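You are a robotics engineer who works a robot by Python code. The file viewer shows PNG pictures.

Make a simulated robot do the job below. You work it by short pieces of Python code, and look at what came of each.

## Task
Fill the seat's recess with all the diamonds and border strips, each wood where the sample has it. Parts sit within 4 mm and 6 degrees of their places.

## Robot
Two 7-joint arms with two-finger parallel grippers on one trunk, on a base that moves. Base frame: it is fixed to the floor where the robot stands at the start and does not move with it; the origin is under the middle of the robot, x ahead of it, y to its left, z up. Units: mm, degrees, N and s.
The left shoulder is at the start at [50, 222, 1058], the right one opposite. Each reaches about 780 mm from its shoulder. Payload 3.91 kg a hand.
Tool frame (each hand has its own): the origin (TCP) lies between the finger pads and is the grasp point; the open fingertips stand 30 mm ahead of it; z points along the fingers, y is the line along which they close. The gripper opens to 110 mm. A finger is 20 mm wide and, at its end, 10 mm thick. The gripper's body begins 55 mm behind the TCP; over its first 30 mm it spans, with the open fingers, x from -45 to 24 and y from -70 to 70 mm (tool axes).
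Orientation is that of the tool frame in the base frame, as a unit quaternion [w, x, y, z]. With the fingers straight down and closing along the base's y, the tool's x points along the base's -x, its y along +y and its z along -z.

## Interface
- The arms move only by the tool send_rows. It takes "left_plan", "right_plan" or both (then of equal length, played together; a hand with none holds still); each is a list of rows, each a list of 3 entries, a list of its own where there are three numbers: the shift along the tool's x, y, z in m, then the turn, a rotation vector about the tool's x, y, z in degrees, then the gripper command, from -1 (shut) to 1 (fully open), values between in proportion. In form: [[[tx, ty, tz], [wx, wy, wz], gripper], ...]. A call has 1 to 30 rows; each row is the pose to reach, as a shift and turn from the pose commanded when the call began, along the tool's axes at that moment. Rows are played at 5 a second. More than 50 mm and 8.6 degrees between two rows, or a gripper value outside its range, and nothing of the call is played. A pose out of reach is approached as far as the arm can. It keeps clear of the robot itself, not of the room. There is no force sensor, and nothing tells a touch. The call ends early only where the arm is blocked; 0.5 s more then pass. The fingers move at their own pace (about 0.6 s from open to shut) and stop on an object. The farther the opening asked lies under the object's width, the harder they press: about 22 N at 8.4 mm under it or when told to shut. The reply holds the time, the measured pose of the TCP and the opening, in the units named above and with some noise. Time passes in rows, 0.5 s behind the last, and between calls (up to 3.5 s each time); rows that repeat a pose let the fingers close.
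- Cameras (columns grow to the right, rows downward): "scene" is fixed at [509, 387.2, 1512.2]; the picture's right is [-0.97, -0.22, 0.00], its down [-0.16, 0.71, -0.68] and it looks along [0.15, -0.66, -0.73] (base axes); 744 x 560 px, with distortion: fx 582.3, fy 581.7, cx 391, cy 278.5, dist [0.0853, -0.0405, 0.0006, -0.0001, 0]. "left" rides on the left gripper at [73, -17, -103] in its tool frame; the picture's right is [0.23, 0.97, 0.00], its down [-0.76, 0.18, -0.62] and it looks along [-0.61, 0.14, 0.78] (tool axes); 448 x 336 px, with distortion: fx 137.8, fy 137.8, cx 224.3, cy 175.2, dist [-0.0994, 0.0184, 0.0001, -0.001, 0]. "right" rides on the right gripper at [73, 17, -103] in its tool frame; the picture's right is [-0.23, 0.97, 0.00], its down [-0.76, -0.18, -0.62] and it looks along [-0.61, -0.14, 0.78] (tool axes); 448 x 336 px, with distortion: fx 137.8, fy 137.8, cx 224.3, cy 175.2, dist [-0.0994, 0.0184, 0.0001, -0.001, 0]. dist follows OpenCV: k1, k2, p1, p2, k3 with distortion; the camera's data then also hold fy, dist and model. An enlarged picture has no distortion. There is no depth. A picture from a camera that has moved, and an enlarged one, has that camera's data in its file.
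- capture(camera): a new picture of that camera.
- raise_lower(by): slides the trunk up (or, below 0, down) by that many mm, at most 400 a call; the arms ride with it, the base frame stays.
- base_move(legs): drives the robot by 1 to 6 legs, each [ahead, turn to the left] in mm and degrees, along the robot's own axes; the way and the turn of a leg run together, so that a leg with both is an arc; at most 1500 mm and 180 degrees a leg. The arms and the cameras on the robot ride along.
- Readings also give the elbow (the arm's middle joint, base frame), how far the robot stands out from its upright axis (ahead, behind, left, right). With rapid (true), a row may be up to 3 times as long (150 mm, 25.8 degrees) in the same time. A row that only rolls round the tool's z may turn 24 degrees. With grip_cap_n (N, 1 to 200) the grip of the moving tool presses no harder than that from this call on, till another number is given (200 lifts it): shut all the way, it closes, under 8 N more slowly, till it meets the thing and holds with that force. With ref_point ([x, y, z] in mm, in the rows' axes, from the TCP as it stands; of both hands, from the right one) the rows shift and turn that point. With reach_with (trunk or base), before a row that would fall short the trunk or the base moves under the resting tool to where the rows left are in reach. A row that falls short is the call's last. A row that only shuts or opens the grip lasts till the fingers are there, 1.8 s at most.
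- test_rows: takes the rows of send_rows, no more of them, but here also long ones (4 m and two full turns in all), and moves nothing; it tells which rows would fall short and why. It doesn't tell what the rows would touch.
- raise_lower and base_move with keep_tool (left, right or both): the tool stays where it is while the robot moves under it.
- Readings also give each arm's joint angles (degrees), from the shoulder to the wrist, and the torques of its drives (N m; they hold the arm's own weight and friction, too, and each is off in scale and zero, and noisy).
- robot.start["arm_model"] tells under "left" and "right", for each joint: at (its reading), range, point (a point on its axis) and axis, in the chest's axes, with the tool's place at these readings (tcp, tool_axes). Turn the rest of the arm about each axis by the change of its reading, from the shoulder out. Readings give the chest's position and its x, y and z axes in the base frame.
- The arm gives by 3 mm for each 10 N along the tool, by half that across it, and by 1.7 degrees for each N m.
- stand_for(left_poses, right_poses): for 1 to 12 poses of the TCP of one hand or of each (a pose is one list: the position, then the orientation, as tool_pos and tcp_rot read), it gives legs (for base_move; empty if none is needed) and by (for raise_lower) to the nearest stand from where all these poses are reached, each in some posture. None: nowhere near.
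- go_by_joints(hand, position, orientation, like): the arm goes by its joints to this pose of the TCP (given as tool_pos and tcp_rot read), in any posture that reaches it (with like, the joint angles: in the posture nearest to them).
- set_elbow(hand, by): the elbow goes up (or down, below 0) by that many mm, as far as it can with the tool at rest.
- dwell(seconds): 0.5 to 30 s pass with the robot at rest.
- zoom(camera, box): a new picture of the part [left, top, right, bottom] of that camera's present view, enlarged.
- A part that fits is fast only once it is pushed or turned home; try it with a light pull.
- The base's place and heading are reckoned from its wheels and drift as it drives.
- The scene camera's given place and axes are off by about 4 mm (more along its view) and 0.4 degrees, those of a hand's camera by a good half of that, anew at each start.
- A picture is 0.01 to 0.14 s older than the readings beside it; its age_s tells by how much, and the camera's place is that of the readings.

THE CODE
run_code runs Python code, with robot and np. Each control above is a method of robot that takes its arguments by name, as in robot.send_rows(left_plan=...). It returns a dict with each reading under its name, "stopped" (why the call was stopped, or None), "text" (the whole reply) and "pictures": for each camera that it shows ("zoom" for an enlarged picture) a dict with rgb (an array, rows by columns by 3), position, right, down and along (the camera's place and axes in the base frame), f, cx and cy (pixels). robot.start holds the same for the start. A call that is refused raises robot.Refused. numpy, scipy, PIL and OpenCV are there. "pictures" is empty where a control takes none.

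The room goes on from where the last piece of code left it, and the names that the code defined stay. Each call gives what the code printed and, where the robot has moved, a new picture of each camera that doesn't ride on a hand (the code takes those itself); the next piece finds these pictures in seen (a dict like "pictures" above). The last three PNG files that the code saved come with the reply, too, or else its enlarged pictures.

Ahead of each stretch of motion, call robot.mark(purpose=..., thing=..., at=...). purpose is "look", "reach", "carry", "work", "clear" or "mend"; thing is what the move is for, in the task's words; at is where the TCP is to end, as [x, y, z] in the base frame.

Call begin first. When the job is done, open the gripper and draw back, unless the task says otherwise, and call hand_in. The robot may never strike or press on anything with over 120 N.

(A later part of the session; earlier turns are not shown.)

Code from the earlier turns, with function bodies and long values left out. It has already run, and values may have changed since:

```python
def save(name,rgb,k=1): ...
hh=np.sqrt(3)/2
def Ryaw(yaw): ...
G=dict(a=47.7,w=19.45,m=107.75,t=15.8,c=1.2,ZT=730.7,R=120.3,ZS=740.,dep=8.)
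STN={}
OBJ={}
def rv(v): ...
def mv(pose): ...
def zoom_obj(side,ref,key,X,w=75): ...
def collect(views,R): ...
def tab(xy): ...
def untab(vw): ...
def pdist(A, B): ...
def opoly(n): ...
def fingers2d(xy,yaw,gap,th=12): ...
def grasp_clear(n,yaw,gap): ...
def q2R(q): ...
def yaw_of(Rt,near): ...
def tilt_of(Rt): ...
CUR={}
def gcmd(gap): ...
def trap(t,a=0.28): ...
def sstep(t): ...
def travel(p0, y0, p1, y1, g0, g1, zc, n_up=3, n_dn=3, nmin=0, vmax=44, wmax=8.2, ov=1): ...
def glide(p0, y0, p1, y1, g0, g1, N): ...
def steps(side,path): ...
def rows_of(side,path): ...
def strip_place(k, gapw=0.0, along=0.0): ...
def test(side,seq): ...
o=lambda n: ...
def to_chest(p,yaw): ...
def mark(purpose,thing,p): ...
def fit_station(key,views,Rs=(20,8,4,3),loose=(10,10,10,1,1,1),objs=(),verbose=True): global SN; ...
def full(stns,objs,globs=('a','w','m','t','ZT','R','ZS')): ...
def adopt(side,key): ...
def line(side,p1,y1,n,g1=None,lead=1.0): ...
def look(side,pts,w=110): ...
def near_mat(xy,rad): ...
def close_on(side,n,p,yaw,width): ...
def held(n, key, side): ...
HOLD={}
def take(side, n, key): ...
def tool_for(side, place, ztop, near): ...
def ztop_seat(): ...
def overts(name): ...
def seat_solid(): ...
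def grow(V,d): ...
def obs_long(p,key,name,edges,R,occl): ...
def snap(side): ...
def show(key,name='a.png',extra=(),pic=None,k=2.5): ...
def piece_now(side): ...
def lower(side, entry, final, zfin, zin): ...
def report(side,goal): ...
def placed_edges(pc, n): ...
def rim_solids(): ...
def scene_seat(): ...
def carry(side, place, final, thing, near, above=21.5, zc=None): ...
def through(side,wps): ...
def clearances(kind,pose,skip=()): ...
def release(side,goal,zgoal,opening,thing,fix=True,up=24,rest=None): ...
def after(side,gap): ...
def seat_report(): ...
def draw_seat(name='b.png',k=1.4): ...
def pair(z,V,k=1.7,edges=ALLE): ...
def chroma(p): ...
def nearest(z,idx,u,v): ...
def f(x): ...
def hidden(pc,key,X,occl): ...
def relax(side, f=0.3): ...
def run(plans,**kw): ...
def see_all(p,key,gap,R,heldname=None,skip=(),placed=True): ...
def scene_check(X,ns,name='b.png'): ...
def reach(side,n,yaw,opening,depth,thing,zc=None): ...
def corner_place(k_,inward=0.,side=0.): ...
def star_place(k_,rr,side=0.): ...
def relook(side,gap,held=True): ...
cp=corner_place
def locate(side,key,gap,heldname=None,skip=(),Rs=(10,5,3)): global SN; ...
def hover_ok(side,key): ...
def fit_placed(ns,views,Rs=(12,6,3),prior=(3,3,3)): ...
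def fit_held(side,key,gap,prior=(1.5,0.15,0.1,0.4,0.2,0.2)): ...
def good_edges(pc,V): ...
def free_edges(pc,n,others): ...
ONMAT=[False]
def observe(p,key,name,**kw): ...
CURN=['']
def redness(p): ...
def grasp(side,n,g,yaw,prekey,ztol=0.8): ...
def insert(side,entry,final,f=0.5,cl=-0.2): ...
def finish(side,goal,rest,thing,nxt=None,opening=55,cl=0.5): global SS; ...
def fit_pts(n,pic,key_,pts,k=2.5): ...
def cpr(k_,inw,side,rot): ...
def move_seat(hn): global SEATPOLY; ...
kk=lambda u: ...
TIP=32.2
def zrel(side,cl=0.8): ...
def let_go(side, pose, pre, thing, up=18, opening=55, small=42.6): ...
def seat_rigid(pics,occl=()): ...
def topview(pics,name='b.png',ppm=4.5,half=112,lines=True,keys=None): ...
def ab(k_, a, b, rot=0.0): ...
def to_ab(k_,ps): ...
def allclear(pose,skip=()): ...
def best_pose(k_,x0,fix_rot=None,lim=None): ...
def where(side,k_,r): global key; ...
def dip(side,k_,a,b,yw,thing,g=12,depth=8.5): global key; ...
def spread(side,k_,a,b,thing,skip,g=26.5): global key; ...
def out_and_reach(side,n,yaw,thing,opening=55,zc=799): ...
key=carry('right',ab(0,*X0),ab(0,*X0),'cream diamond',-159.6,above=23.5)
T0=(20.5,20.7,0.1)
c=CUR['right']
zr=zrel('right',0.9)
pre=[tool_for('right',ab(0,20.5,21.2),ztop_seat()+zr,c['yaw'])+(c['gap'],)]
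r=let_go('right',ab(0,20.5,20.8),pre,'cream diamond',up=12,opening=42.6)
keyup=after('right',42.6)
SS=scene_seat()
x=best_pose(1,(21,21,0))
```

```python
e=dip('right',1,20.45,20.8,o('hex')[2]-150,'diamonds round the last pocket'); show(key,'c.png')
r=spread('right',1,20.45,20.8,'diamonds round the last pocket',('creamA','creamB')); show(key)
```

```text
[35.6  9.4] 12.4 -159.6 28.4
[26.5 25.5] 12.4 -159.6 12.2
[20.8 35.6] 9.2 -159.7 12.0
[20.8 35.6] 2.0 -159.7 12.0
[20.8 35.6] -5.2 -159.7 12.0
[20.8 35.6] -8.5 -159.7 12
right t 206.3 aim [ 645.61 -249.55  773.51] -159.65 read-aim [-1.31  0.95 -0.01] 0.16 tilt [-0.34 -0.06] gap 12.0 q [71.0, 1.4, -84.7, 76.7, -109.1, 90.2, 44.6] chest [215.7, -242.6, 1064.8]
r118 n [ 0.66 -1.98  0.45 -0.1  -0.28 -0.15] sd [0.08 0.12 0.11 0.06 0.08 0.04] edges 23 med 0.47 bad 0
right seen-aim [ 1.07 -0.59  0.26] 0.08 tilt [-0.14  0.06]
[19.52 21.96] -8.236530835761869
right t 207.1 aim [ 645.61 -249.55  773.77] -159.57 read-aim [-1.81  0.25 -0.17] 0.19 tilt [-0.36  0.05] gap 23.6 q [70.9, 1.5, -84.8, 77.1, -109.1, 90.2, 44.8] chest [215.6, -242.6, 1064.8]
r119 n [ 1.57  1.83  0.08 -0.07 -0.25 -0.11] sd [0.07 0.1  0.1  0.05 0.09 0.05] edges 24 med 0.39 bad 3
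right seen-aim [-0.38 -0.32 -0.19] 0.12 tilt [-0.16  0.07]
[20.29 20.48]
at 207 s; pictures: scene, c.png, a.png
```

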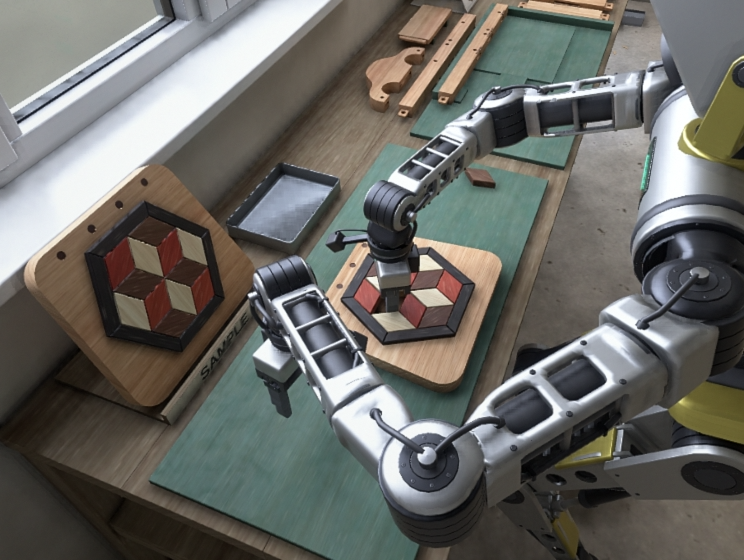

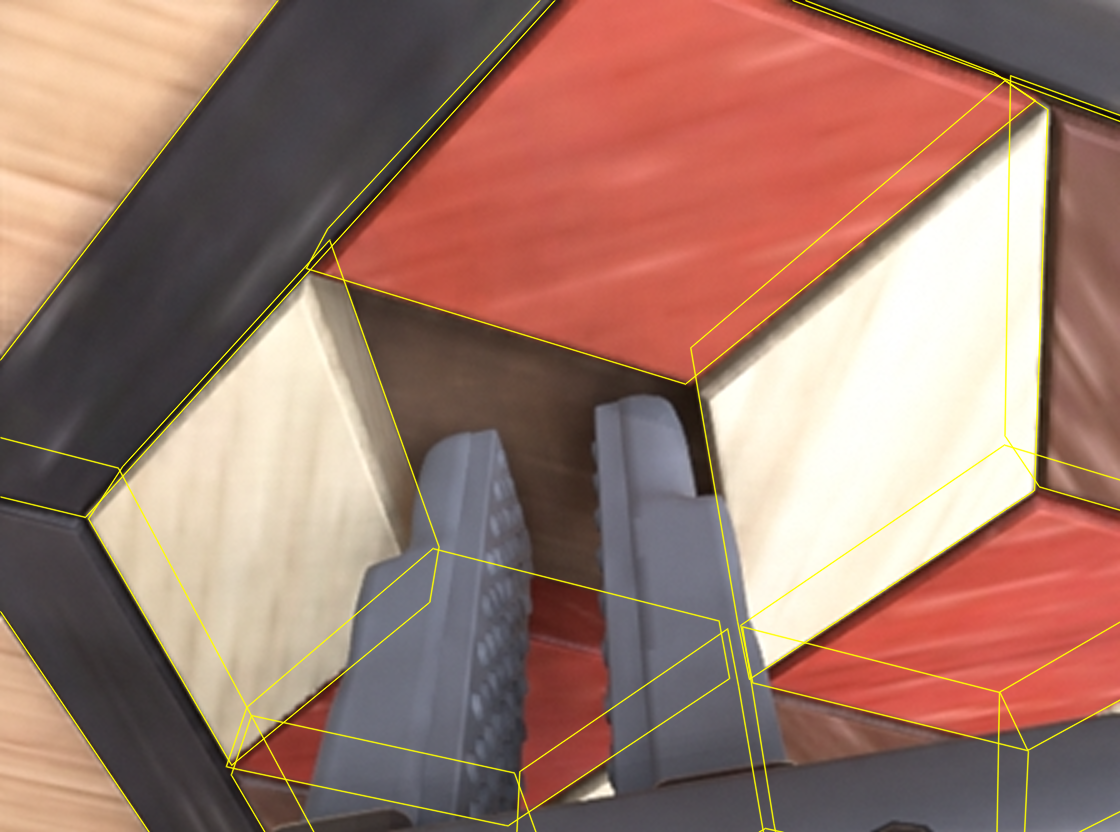

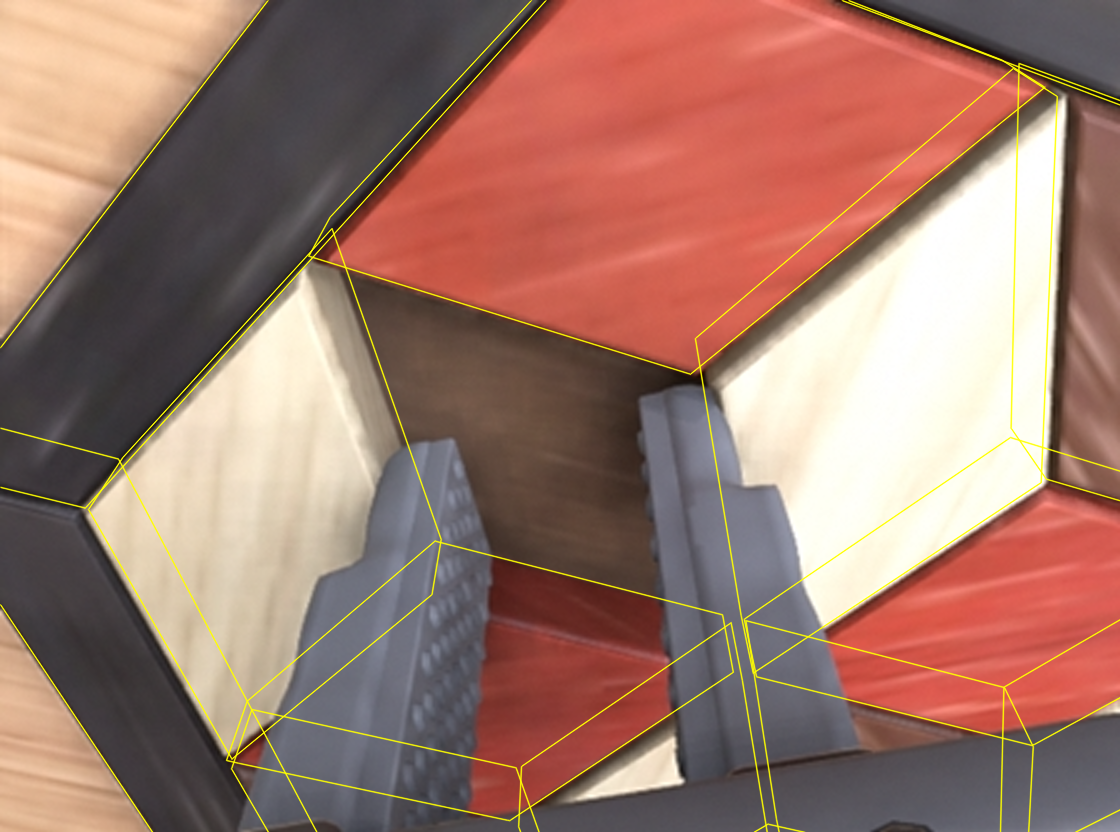

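```python
OBJ['creamB']['pose']=ab(0,20.1,22.1); OBJ['creamA']['pose']=cp(1,0.3,0)
c=CUR['right']; c['R']=Ryaw(c['yaw']); y0=c['yaw']; y1=o('hex')[2]-90
path=[(c['p'],y0,8)]+[(c['p'],y0+(y1-y0)*s,8) for s in (0.15,0.42,0.7,0.92,1.0)]
r=run({'right':path})
key=after('right',r['right_finger_gap']); print(to_ab(1,np.r_[CUR['right']['p'][:2],0])[:2],CUR['right']['p'][2]-TIP-ztop_seat()); show(key,'c.png')
r=spread('right',1,20.5,20.5,'diamonds round the last pocket',('redB','redD','creamC'),g=27); show(key)
SS=scene_seat(); topview(SS,'b.png',half=95,ppm=6);
```

```text
right t 209.0 aim [ 645.24 -249.86  773.59] -99.65 read-aim [-2.04  0.86  0.61] 0.08 tilt [-0.24  0.1 ] gap 7.7 q [74.7, 1.6, -89.7, 77.3, -104.7, 86.5, -13.6] chest [215.7, -242.6, 1064.8]
r120 n [ 0.08  0.9   0.64  0.04  0.03 -0.12] sd [0.18 0.09 0.09 0.09 0.07 0.04] edges 18 med 0.18 bad 0
right seen-aim [0.65 1.32 0.24] -0.09 tilt [-0.26  0.15]
[21.3 20.9] -8.178490806973855
right t 209.6 aim [ 645.3  -249.61  773.83] -99.75 read-aim [-0.6  -0.39  0.17] -0.07 tilt [-0.16  0.01] gap 24.1 q [74.8, 1.9, -89.8, 77.7, -104.8, 86.6, -13.4] chest [215.7, -242.7, 1064.8]
r121 n [ 1.57 -0.4   0.78  0.01 -0.06 -0.12] sd [0.17 0.09 0.09 0.09 0.07 0.04] edges 21 med 0.33 bad 0
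right seen-aim [ 0.61 -0.73  0.27] -0.11 tilt [-0.15  0.08]
[19.6  21.22]
at 210 s; pictures: scene, c.png, a.png, b.png
```

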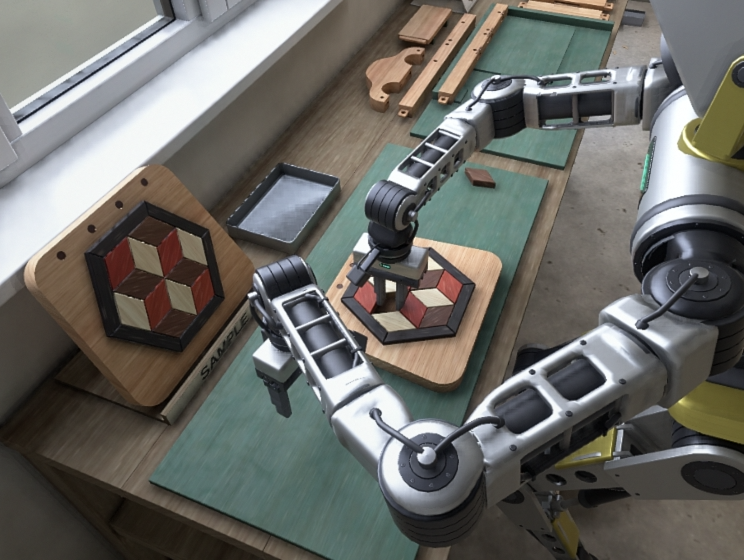

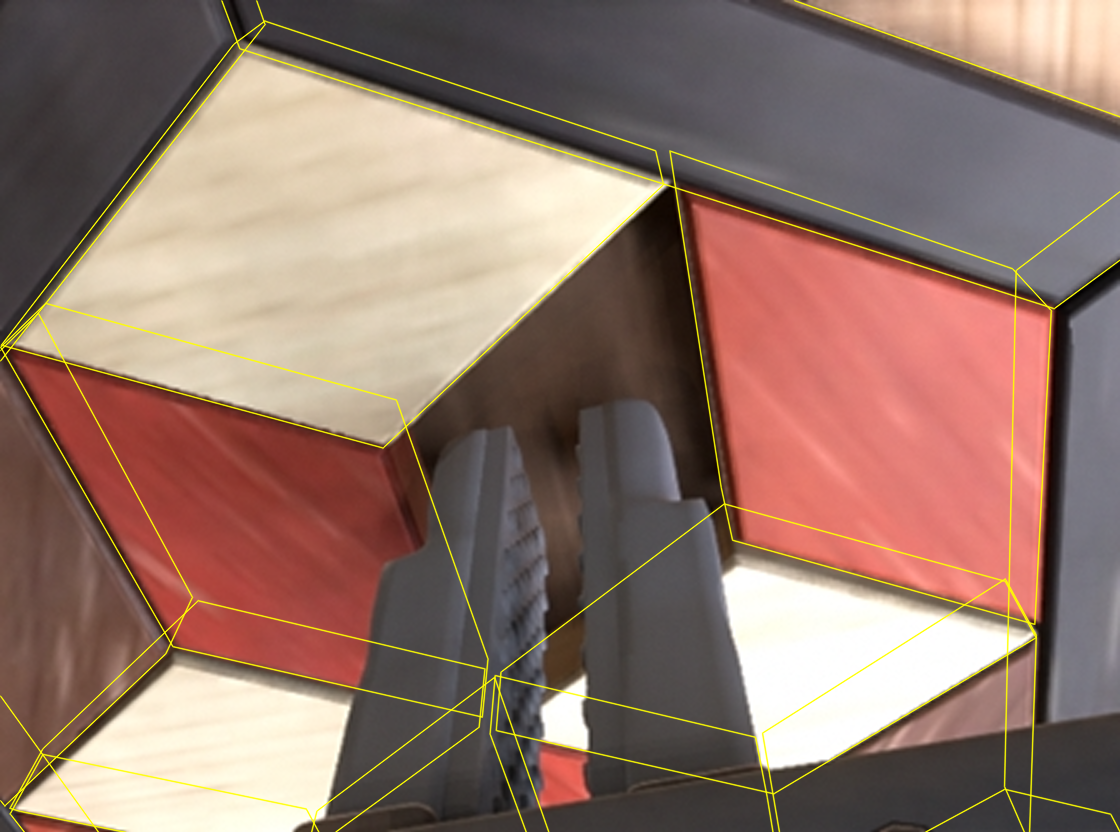

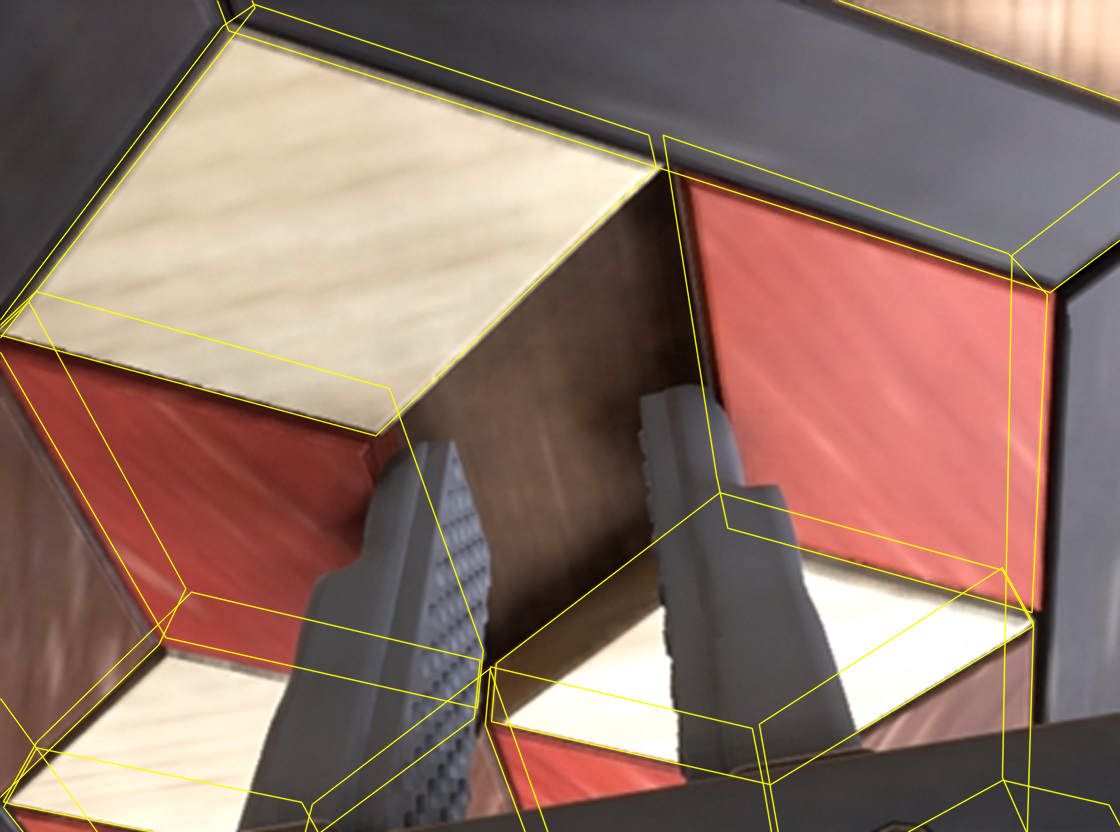

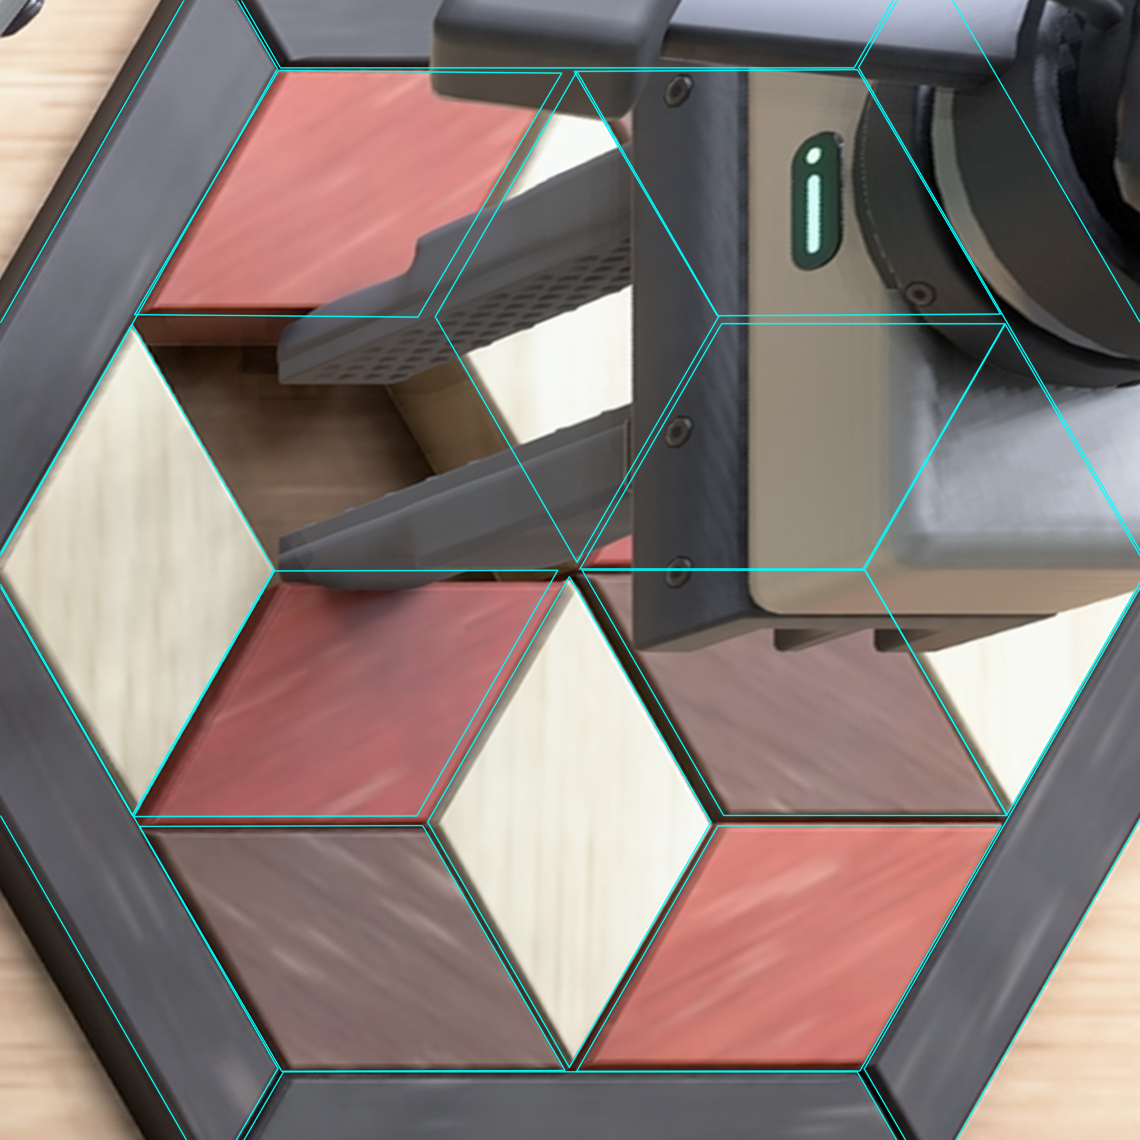

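```python
OBJ['redD']['pose']=ab(2,22.2,20.6); OBJ['redB']['pose']=cp(0,0.3,0)
ywC=o('brownC')[2]-210; gC=np.r_[o('brownC')[:2],758]
test('right',[(CUR['right']['p'],799,-99.6),(gC,799,ywC),(gC,758,ywC),(gC,812,ywC),(ab(1,20.5,20.5),812,-159.6),(ab(1,20.5,20.5),782,-159.6)])
keyR,gR=out_and_reach('right','brownC',ywC,'brown diamond'); show(keyR)
SS=scene_seat(); SS2=scene_seat(); ob=seat_rigid(SS)
ob=fit_placed(['creamB','redB','redD','creamA'],[(p,'scene',None) for p in SS+SS2],Rs=(5,3),prior=(0.5,0.5,1))
x=best_pose(1,(21,21,0)); print('pocket 1',x,clearances('d',ab(1,*x)))
topview(SS,'b.png',half=95,ppm=6);
```

```text
right every row is in reach
(20, np.float64(43.4), np.float64(4.0))
right t 214.3 aim [ 533.6  -658.15  758.16] -60.59 read-aim [-2.4   0.75  0.44] 0.08 tilt [ 0.2  -0.12] gap 55.1 q [70.3, 74.3, -89.7, 108.5, -101.5, 74.0, -92.9] chest [215.7, -242.7, 1064.8]
r122 n [-0.36  0.4   2.09 -0.01 -0.01 -0.09] sd [0.13 0.19 0.33 0.15 0.15 0.12] edges 8 med 0.15 bad 0
right seen-aim [-1.04  1.07  1.41] -0.08 tilt [ 0.22 -0.1 ]
seat moved [-0.27  0.06  0.04] edges 14 med 0.27
creamB moved (own axes) [-0.14  0.24] 0.01 sd [0.47 0.19 0.23] edges 8 med 0.14
redB moved (own axes) [0.04 0.07] -0.44 sd [0.1  0.49 0.31] edges 6 med 0.14
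redD moved (own axes) [-0.12 -0.21] 0.27 sd [0.1  0.49 0.19] edges 8 med 0.14
creamA moved (own axes) [-0.17  0.29] 0.09 sd [0.47 0.19 0.25] edges 6 med 0.14
pocket 1 [20.54 20.69  0.09] {'redA': 1.68, 'redB': 1.42, 'creamA': 1.43, 'creamB': 1.42, 'creamC': 1.42, 'brownB': 1.77, 'redD': 1.66, 's2': 1.58}
at 214 s; pictures: scene, a.png, b.png
```

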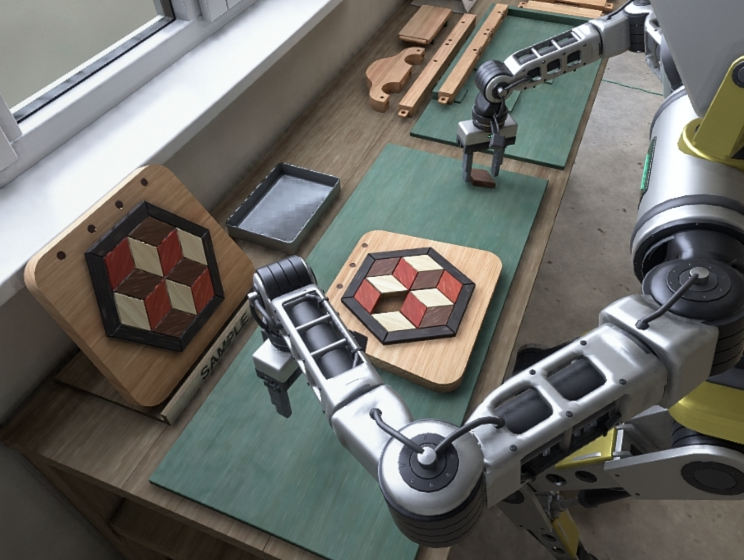

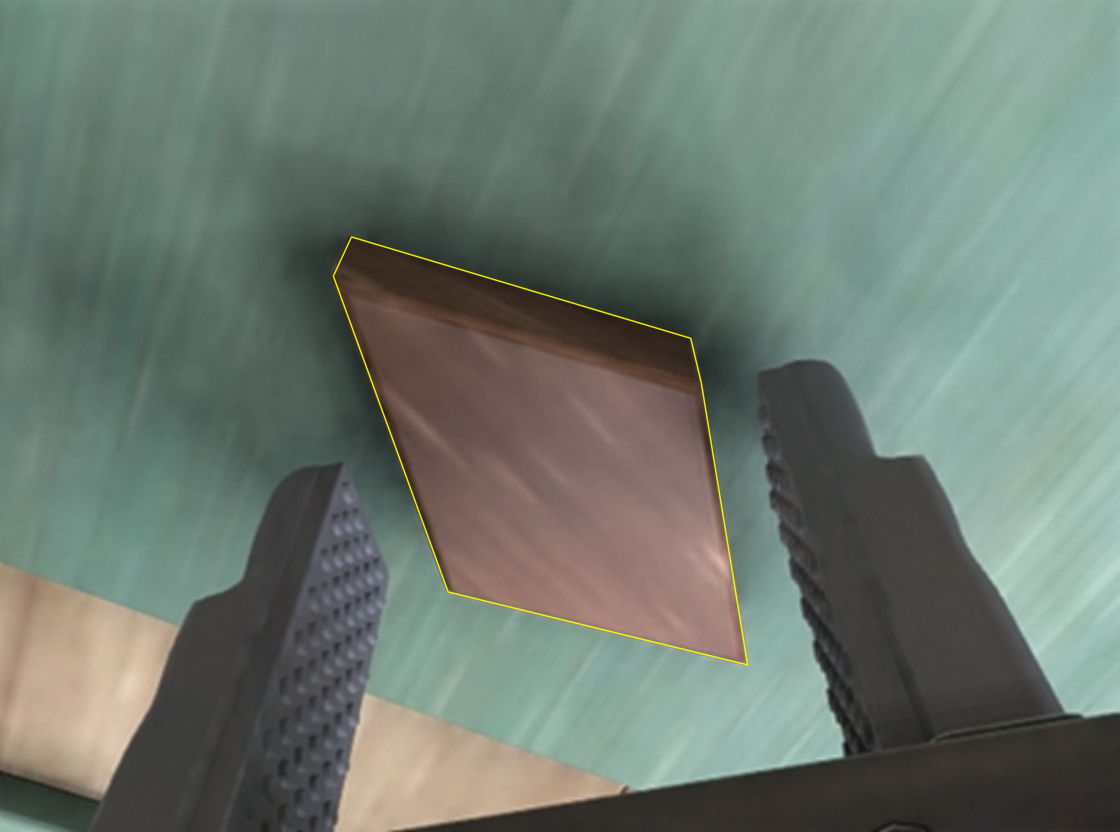

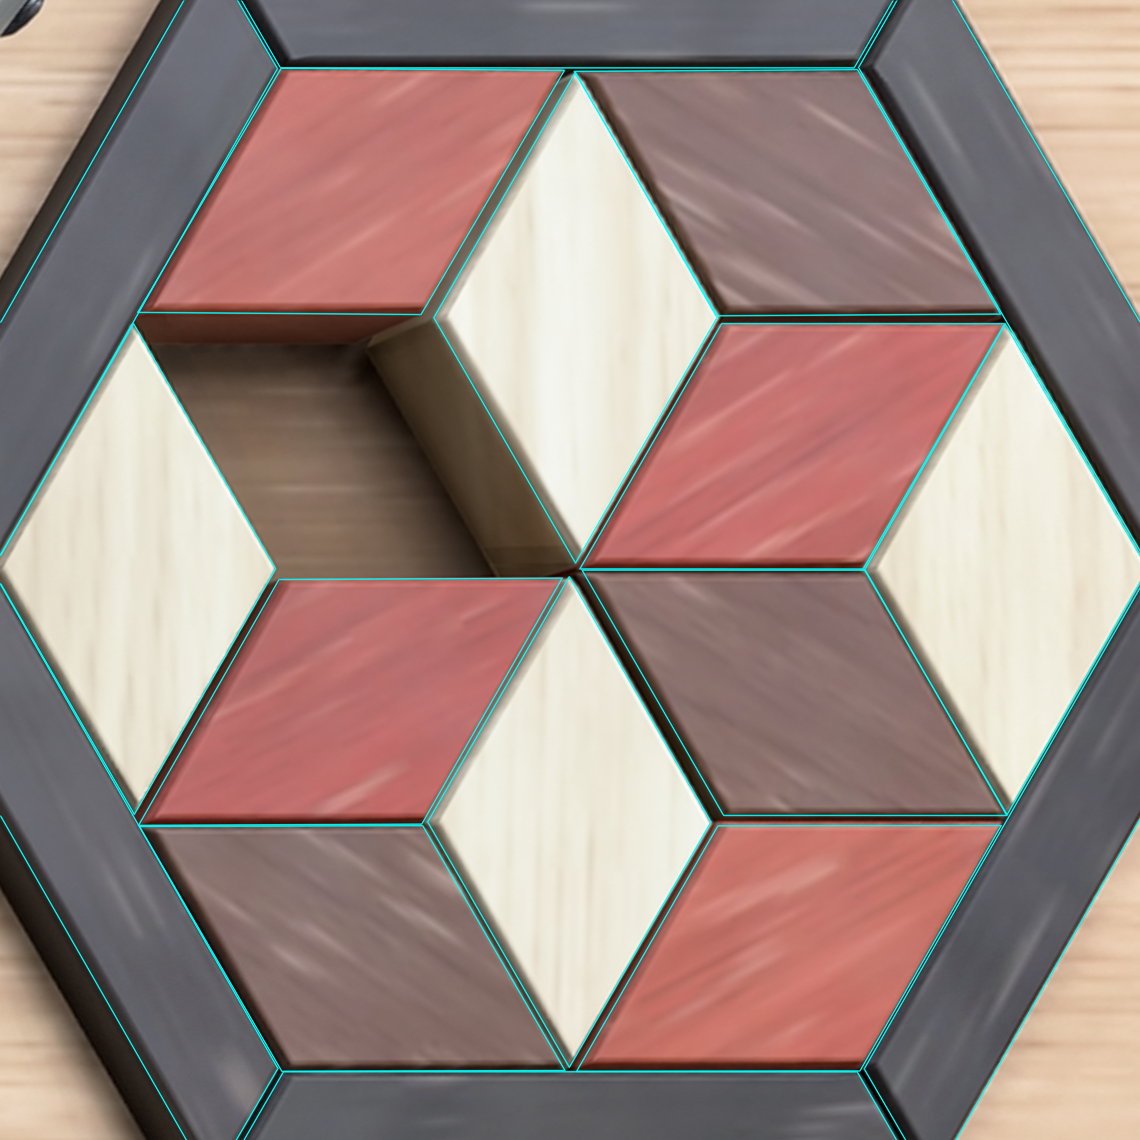

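```python
c=CUR['right']; width=G['a']*hh
take('right','brownC',keyR); HOLD['right']['pose'][[0,1,3]]=[0,0.1,-26.5]
g=np.r_[o('brownC')[:2],G['ZT']+26.4]; mark('reach','brown diamond',g)
r=run({'right':[(g,ywC,width+9),(g,ywC,width-7)]}); gap=r['right_finger_gap']; assert abs(gap-width)<3
key=snap('right'); STN[key]['n']=STN[keyR]['n'].copy()
OBJ['H']=dict(kind='d',pose=HOLD['right']['pose'].copy(),where=('hand',key)); ONMAT[0]=True; CURN[0]='brownC'
fit_held('right',key,gap,prior=(1.5,0.1,0.1,1.0,0.2,0.2)); HOLD['right']['pose'][[0,3]]=OBJ['H']['pose'][[0,3]]
fit_held('right',key,gap,prior=(1.5,0.1,0.1,1.0,0.2,0.2)); ONMAT[0]=False; HOLD['right']['pose'][[0,3]]=OBJ['H']['pose'][[0,3]]
print(HOLD['right']); show(key,'b.png',extra=['H'])
```

```text
held brownC [ -1.35   0.    30.   -27.62   0.     0.  ] -0.32
right t 214.7 aim [ 533.6  -658.15  758.36] -60.59 read-aim [-2.1  -0.95 -0.46] 0.08 tilt [ 0.2  -0.12] gap 40.4 q [70.2, 74.3, -89.7, 108.2, -101.5, 73.8, -93.1] chest [215.7, -242.7, 1064.8]
in hand [-1.15  0.12  0.09  0.18  0.11 -0.14] sd [0.15 0.08 0.09 0.28 0.19 0.19] edges 9 med 0.19
in hand [-0.01  0.12  0.09 -0.    0.11 -0.14] sd [0.15 0.08 0.09 0.28 0.19 0.19] edges 9 med 0.19
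{'n': 'brownC', 'pose': array([ -1.16,   0.1 ,  30.  , -26.33,   0.  ,   0.  ])}
at 215 s; pictures: scene, b.png
```

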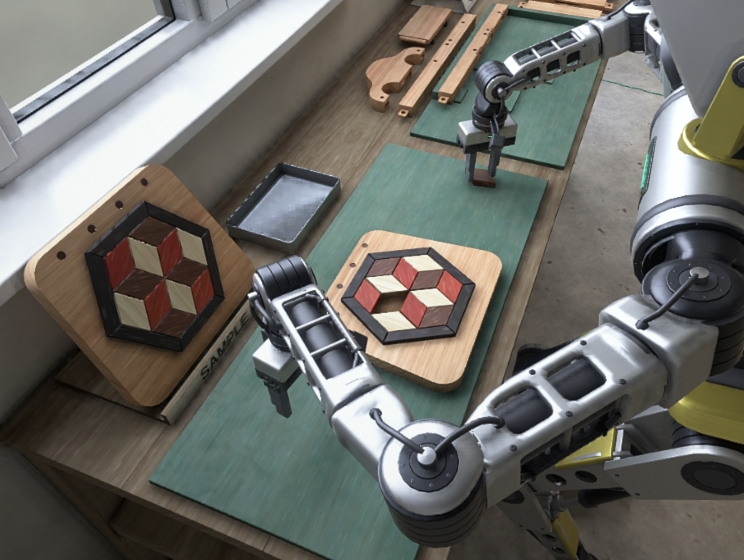

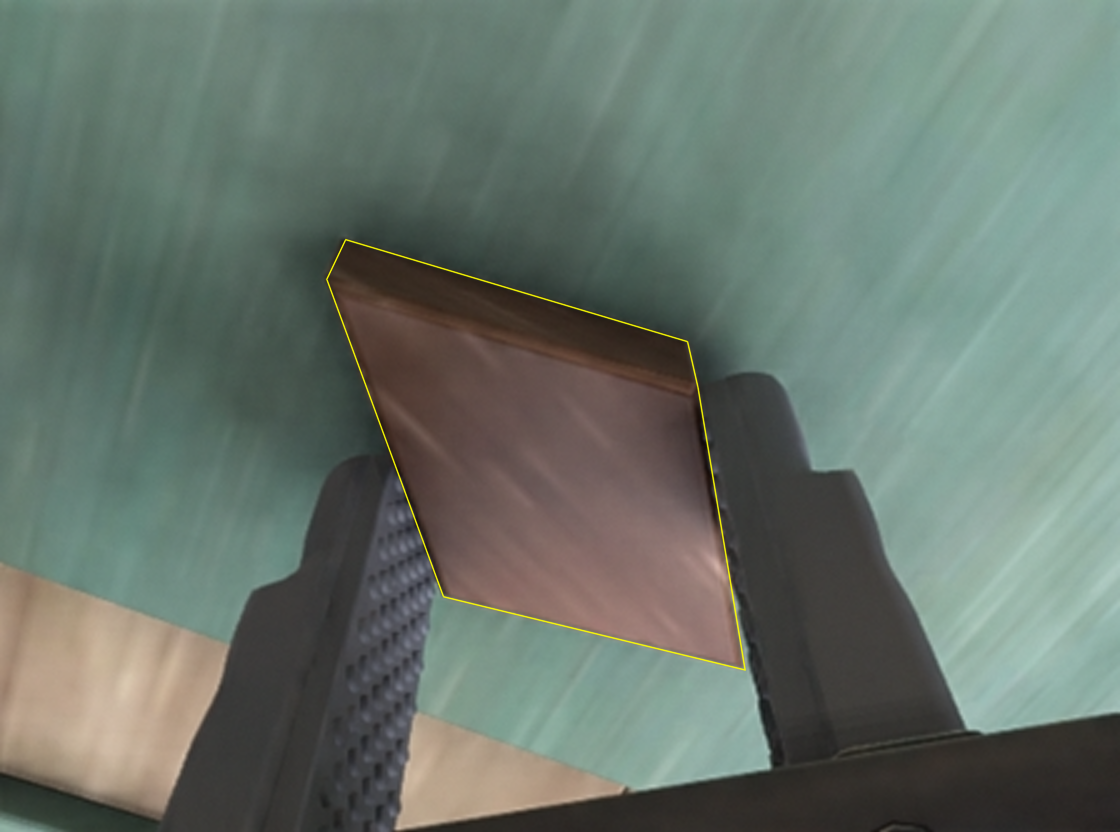

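```python
CUR['right']['p']=CUR['right']['p']-0.7*np.array([-1.04,1.07,1.41])
T1=(20.5,20.65,0.1)
key=carry('right',ab(1,*T1),ab(1,*T1),'brown diamond',-159.6,above=23.5)
ps,z_=piece_now('right'); print(to_ab(1,ps),z_-ztop_seat(),clearances('d',ps),hover_ok('right',key)); show(key,extra=['H'])
```

```text
(21, np.float64(33.3), np.float64(7.8))
right t 219.2 aim [ 646.29 -249.16  799.64] -159.52 read-aim [-3.39  0.26 -0.84] 0.49 tilt [-0.09 -0.13] gap 40.2 q [75.6, 1.8, -85.9, 79.1, -104.9, 91.0, 46.5] chest [214.5, -241.8, 1063.5]
r124 n [ 0.8  -1.03 -0.29  0.01 -0.29 -0.12] sd [0.12 0.16 0.13 0.07 0.09 0.04] edges 22 med 0.42 bad 0
in hand [ 0.26  0.2   0.07 -0.19  0.06 -0.11] sd [0.14 0.1  0.09 0.26 0.19 0.19] edges 9 med 0.16
right seen-aim [-1.38 -0.33 -0.61] 0.29 tilt [ 0.16 -0.27]
[20.53 19.44  0.39] 22.885518441270733 {'redA': 1.36, 'redB': 2.63, 'creamA': 1.26, 'creamB': 1.24, 'creamC': 0.35, 'brownB': 1.57, 'redD': 0.49, 's2': 2.85} True
at 219 s; pictures: scene, a.png
```

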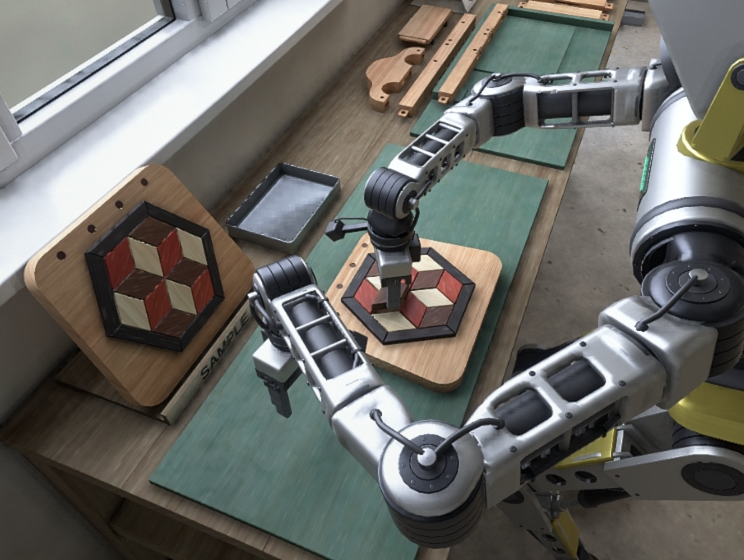

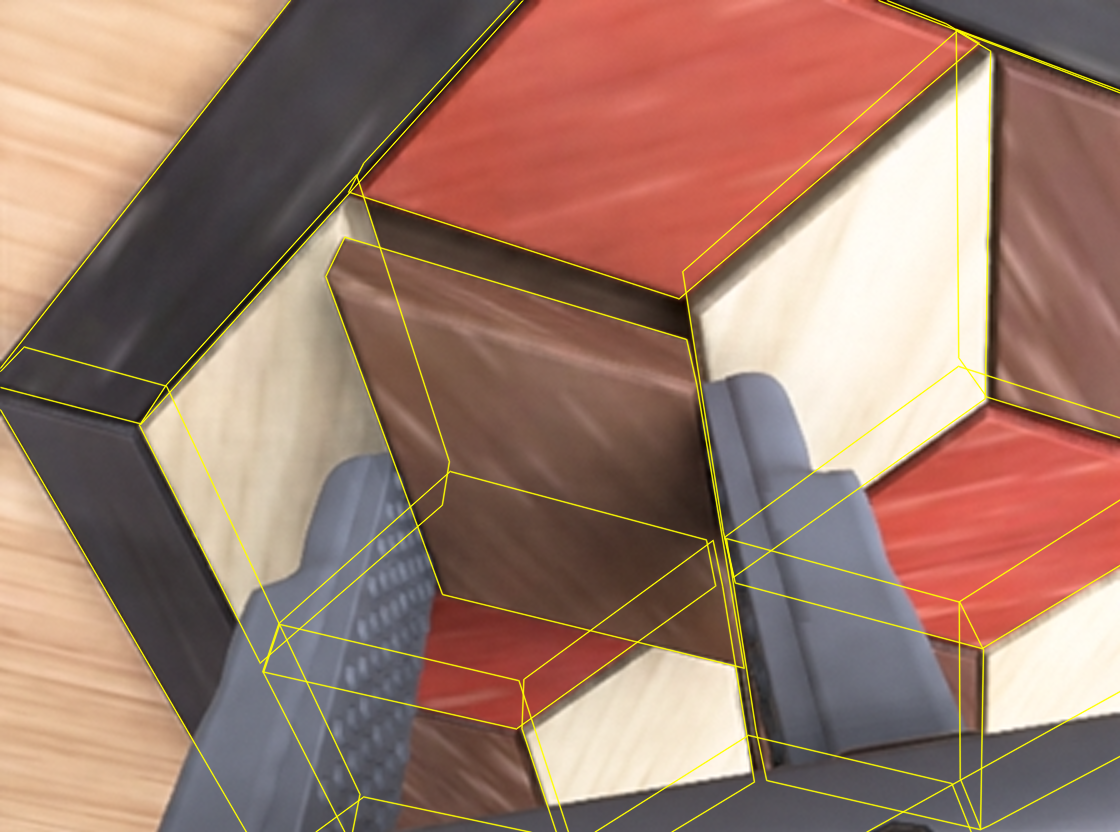

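```python
HOLD['right']['pose'][[0,1,3]]=[-0.95,0.2,-26.45]
T1=(20.3,20.8,0.1)
r=through('right',[(ab(1,*T1),20.6),(ab(1,*T1),17.8)])
ps,dz=where('right',1,r); show(key,extra=['H'])
```

```text
right t 219.9 aim [ 646.26 -249.49  794.06] -159.52 read-aim [-2.66  0.39 -1.46] -0.09 tilt [-0.15  0.21] gap 40.2 q [75.0, 1.8, -86.0, 78.7, -105.1, 90.3, 46.6] chest [214.5, -241.8, 1063.5]
r125 n [-0.38 -1.44  0.41 -0.02 -0.26 -0.13] sd [0.11 0.15 0.13 0.07 0.09 0.04] edges 22 med 0.43 bad 0
in hand [-0.02  0.13  0.06 -0.11  0.07 -0.09] sd [0.13 0.1  0.09 0.27 0.19 0.19] edges 9 med 0.1
right seen-aim [-1.04  0.71 -0.43] -0.27 tilt [0.06 0.15]
a,b,turn [21.38 19.67 -0.17] dz 17.37 finger 11.62 {'redA': 2.56, 'redB': 2.49, 'creamA': 0.54, 'creamB': 2.28, 'creamC': 0.63, 'brownB': 2.78, 'redD': 0.48, 's2': 1.75}
at 220 s; pictures: scene, a.png
```

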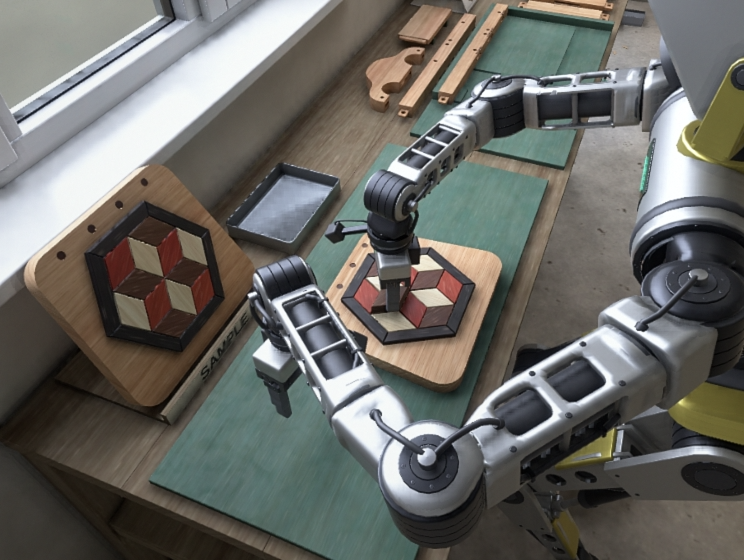

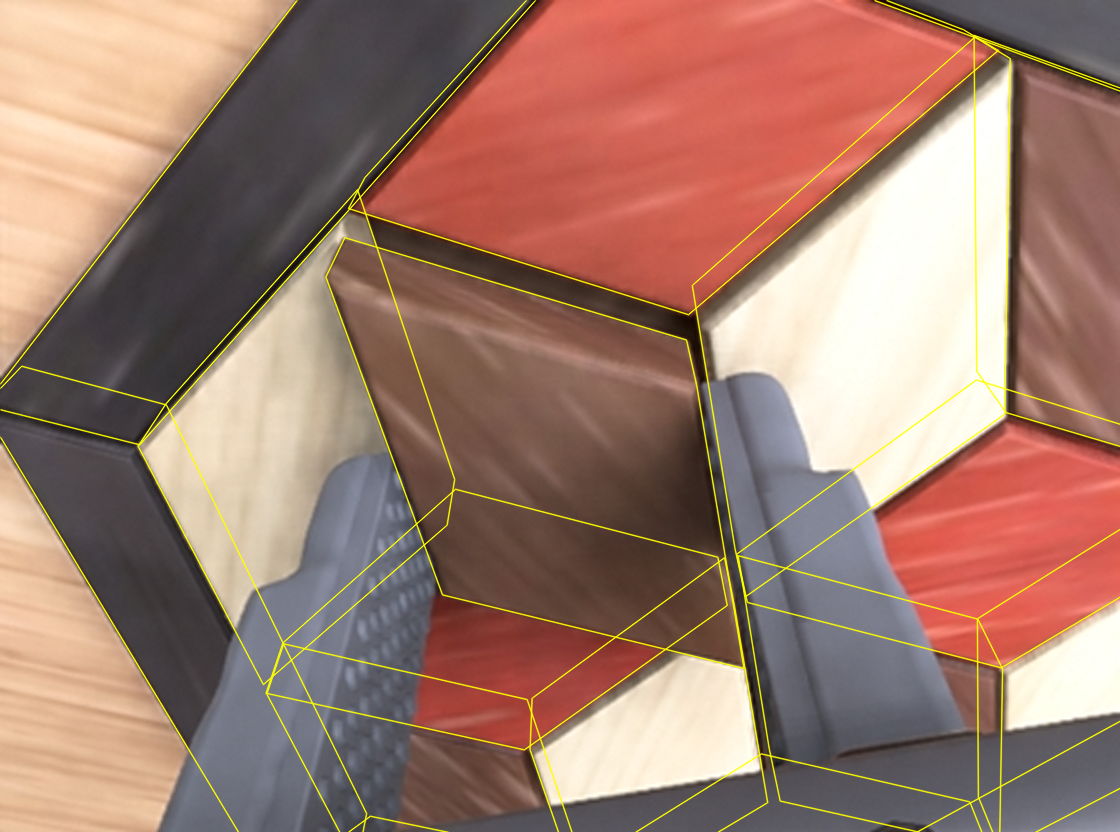

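```python
T1=(20.4,20.75,0.1)
r=through('right',[(ab(1,*T1),16.8),(ab(1,*T1),15.0)])
ps,dz=where('right',1,r)
cl=min(clearances('d',ps).values()); print(cl)
if cl>0.55 and dz<16.2:
    zr=zrel('right',1.0); T1=(20.45,20.7,0.1)
    r=through('right',[(ab(1,*T1),13.2),(ab(1,*T1),10.2),(ab(1,*T1),zr+1.0),(ab(1,*T1),zr)])
    ps,dz=where('right',1,r)
```

```text
right t 220.6 aim [ 646.22 -249.4   791.26] -159.52 read-aim [-0.32 -0.1   0.34] -0.09 tilt [-0.15  0.21] gap 40.2 q [74.8, 1.9, -86.2, 78.4, -105.2, 89.9, 46.3] chest [214.5, -241.7, 1063.5]
r126 n [ 0.03 -1.03 -0.32 -0.15 -0.14 -0.2 ] sd [0.11 0.15 0.13 0.07 0.09 0.04] edges 20 med 0.43 bad 0
in hand [ 1.54  0.05 -0.02  0.46 -0.03  0.03] sd [0.13 0.1  0.09 0.32 0.2  0.2 ] edges 8 med 0.16
right seen-aim [ 0.54 -0.73 -0.04] -0.28 tilt [0.08 0.19]
a,b,turn [19.6  21.42 -0.18] dz 14.96 finger 9.21 {'redA': 1.47, 'redB': 0.74, 'creamA': 2.32, 'creamB': 0.5, 'creamC': 1.99, 'brownB': 1.0, 'redD': 2.23, 's2': 1.8}
0.5
at 221 s; pictures: scene, a.png
```

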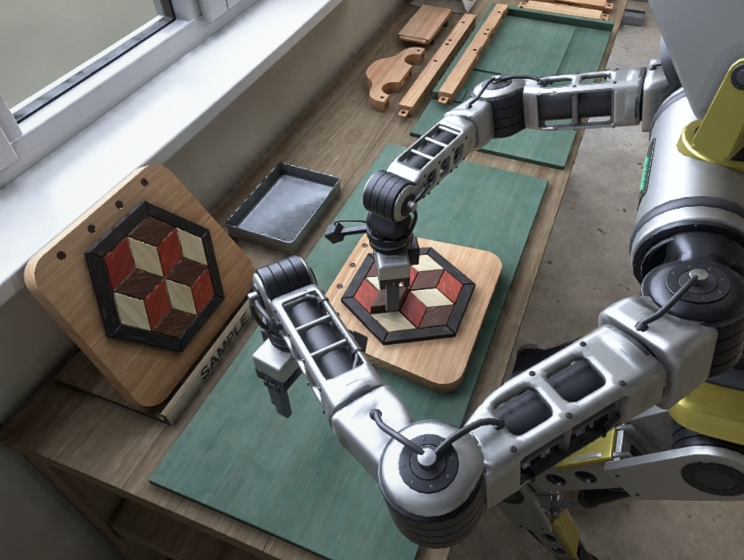

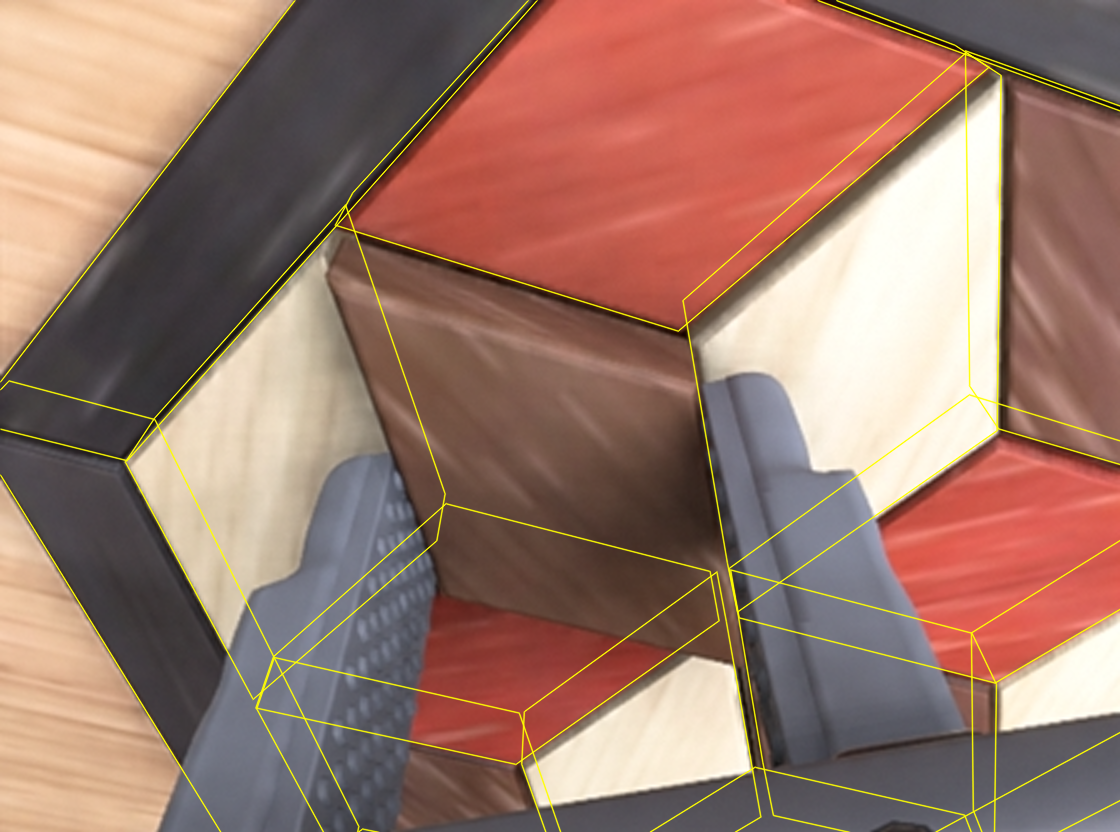

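```python
zr=zrel('right',1.1); T1=(19.9,21.15,-0.1)
r=through('right',[(ab(1,*T1),13.2),(ab(1,*T1),10.2),(ab(1,*T1),zr+1.0),(ab(1,*T1),zr)])
ps,dz=where('right',1,r)
```

```text
right t 221.6 aim [ 646.56 -249.81  783.11] -159.72 read-aim [-0.16  1.51  0.39] 0.58 tilt [ 0.04 -0.23] gap 40.2 q [74.3, 1.4, -87.0, 77.6, -105.9, 89.4, 45.7] chest [214.5, -241.7, 1063.5]
r127 n [ 1.12  0.41  1.05 -0.04 -0.23 -0.12] sd [0.1  0.14 0.13 0.07 0.09 0.04] edges 19 med 0.45 bad 1
in hand [-1.09  0.39  0.08  0.54  0.09 -0.11] sd [0.16 0.12 0.1  0.34 0.2  0.2 ] edges 8 med 0.68
right seen-aim [0.44 0.67 0.65] 0.4 tilt [ 0.26 -0.32]
a,b,turn [20.19 21.62  0.3 ] dz 7.5 finger 1.75 {'redA': 2.25, 'redB': 0.46, 'creamA': 1.65, 'creamB': 0.94, 'creamC': 2.48, 'brownB': 1.4, 'redD': 2.69, 's2': 1.01}
at 222 s; pictures: scene, a.png
```

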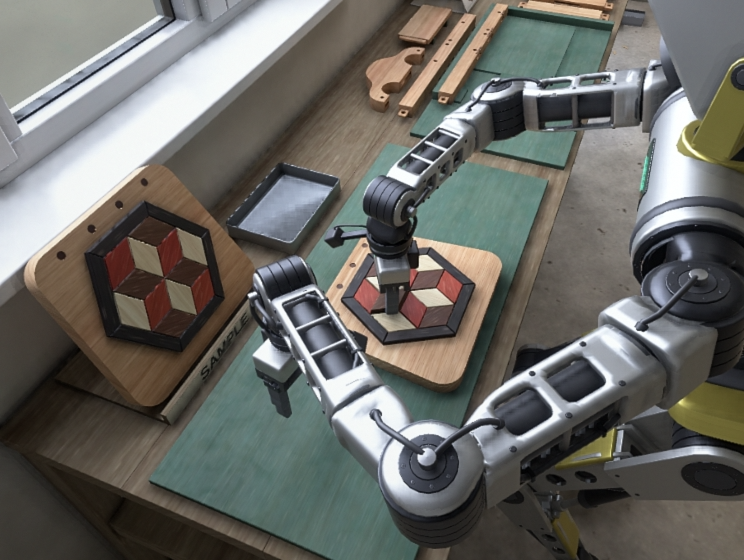

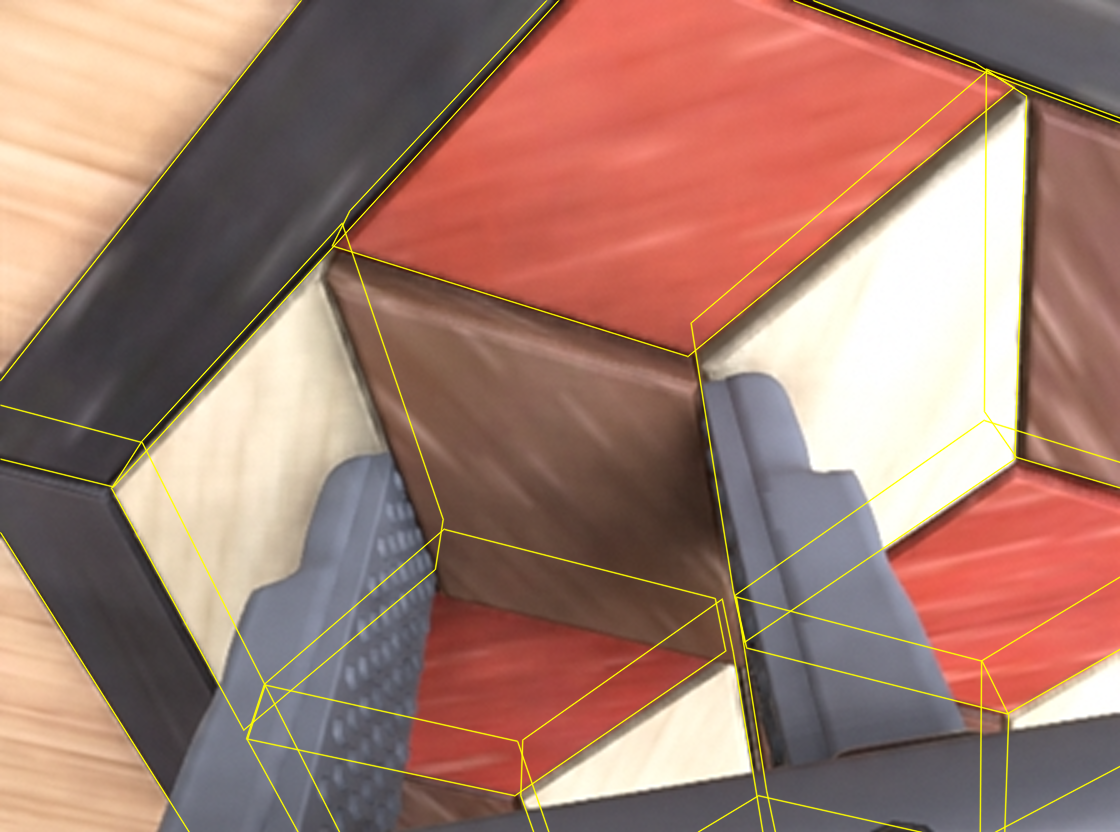

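```python
c=CUR['right']; zr=zrel('right',0.9)
pre=[tool_for('right',ab(1,20.4,21.0),ztop_seat()+zr,c['yaw'])+(c['gap'],)]
r=let_go('right',ab(1,20.4,21.0),pre,'brown diamond',up=20,opening=55)
keyup=after('right',55); save('a.png',STN[keyup]['mid']['rgb'],2.5)
SS=scene_seat(); topview(SS,'b.png',half=120,lines=False);
```

```text
right t 222.9 aim [ 646.49 -249.3   802.91] -159.62 read-aim [-2.39  0.3  -0.51] 0.01 tilt [-0.49  0.14] gap 55.1 q [75.9, 1.9, -85.5, 78.7, -104.2, 91.2, 46.4] chest [214.5, -241.8, 1063.5]
r128 n [ 0.05 -0.81 -1.   -0.03 -0.2  -0.17] sd [0.13 0.17 0.14 0.07 0.09 0.04] edges 20 med 0.44 bad 0
right seen-aim [-0.35 -0.53 -0.76] -0.07 tilt [-0.23  0.03]
at 223 s; pictures: scene, a.png, b.png
```

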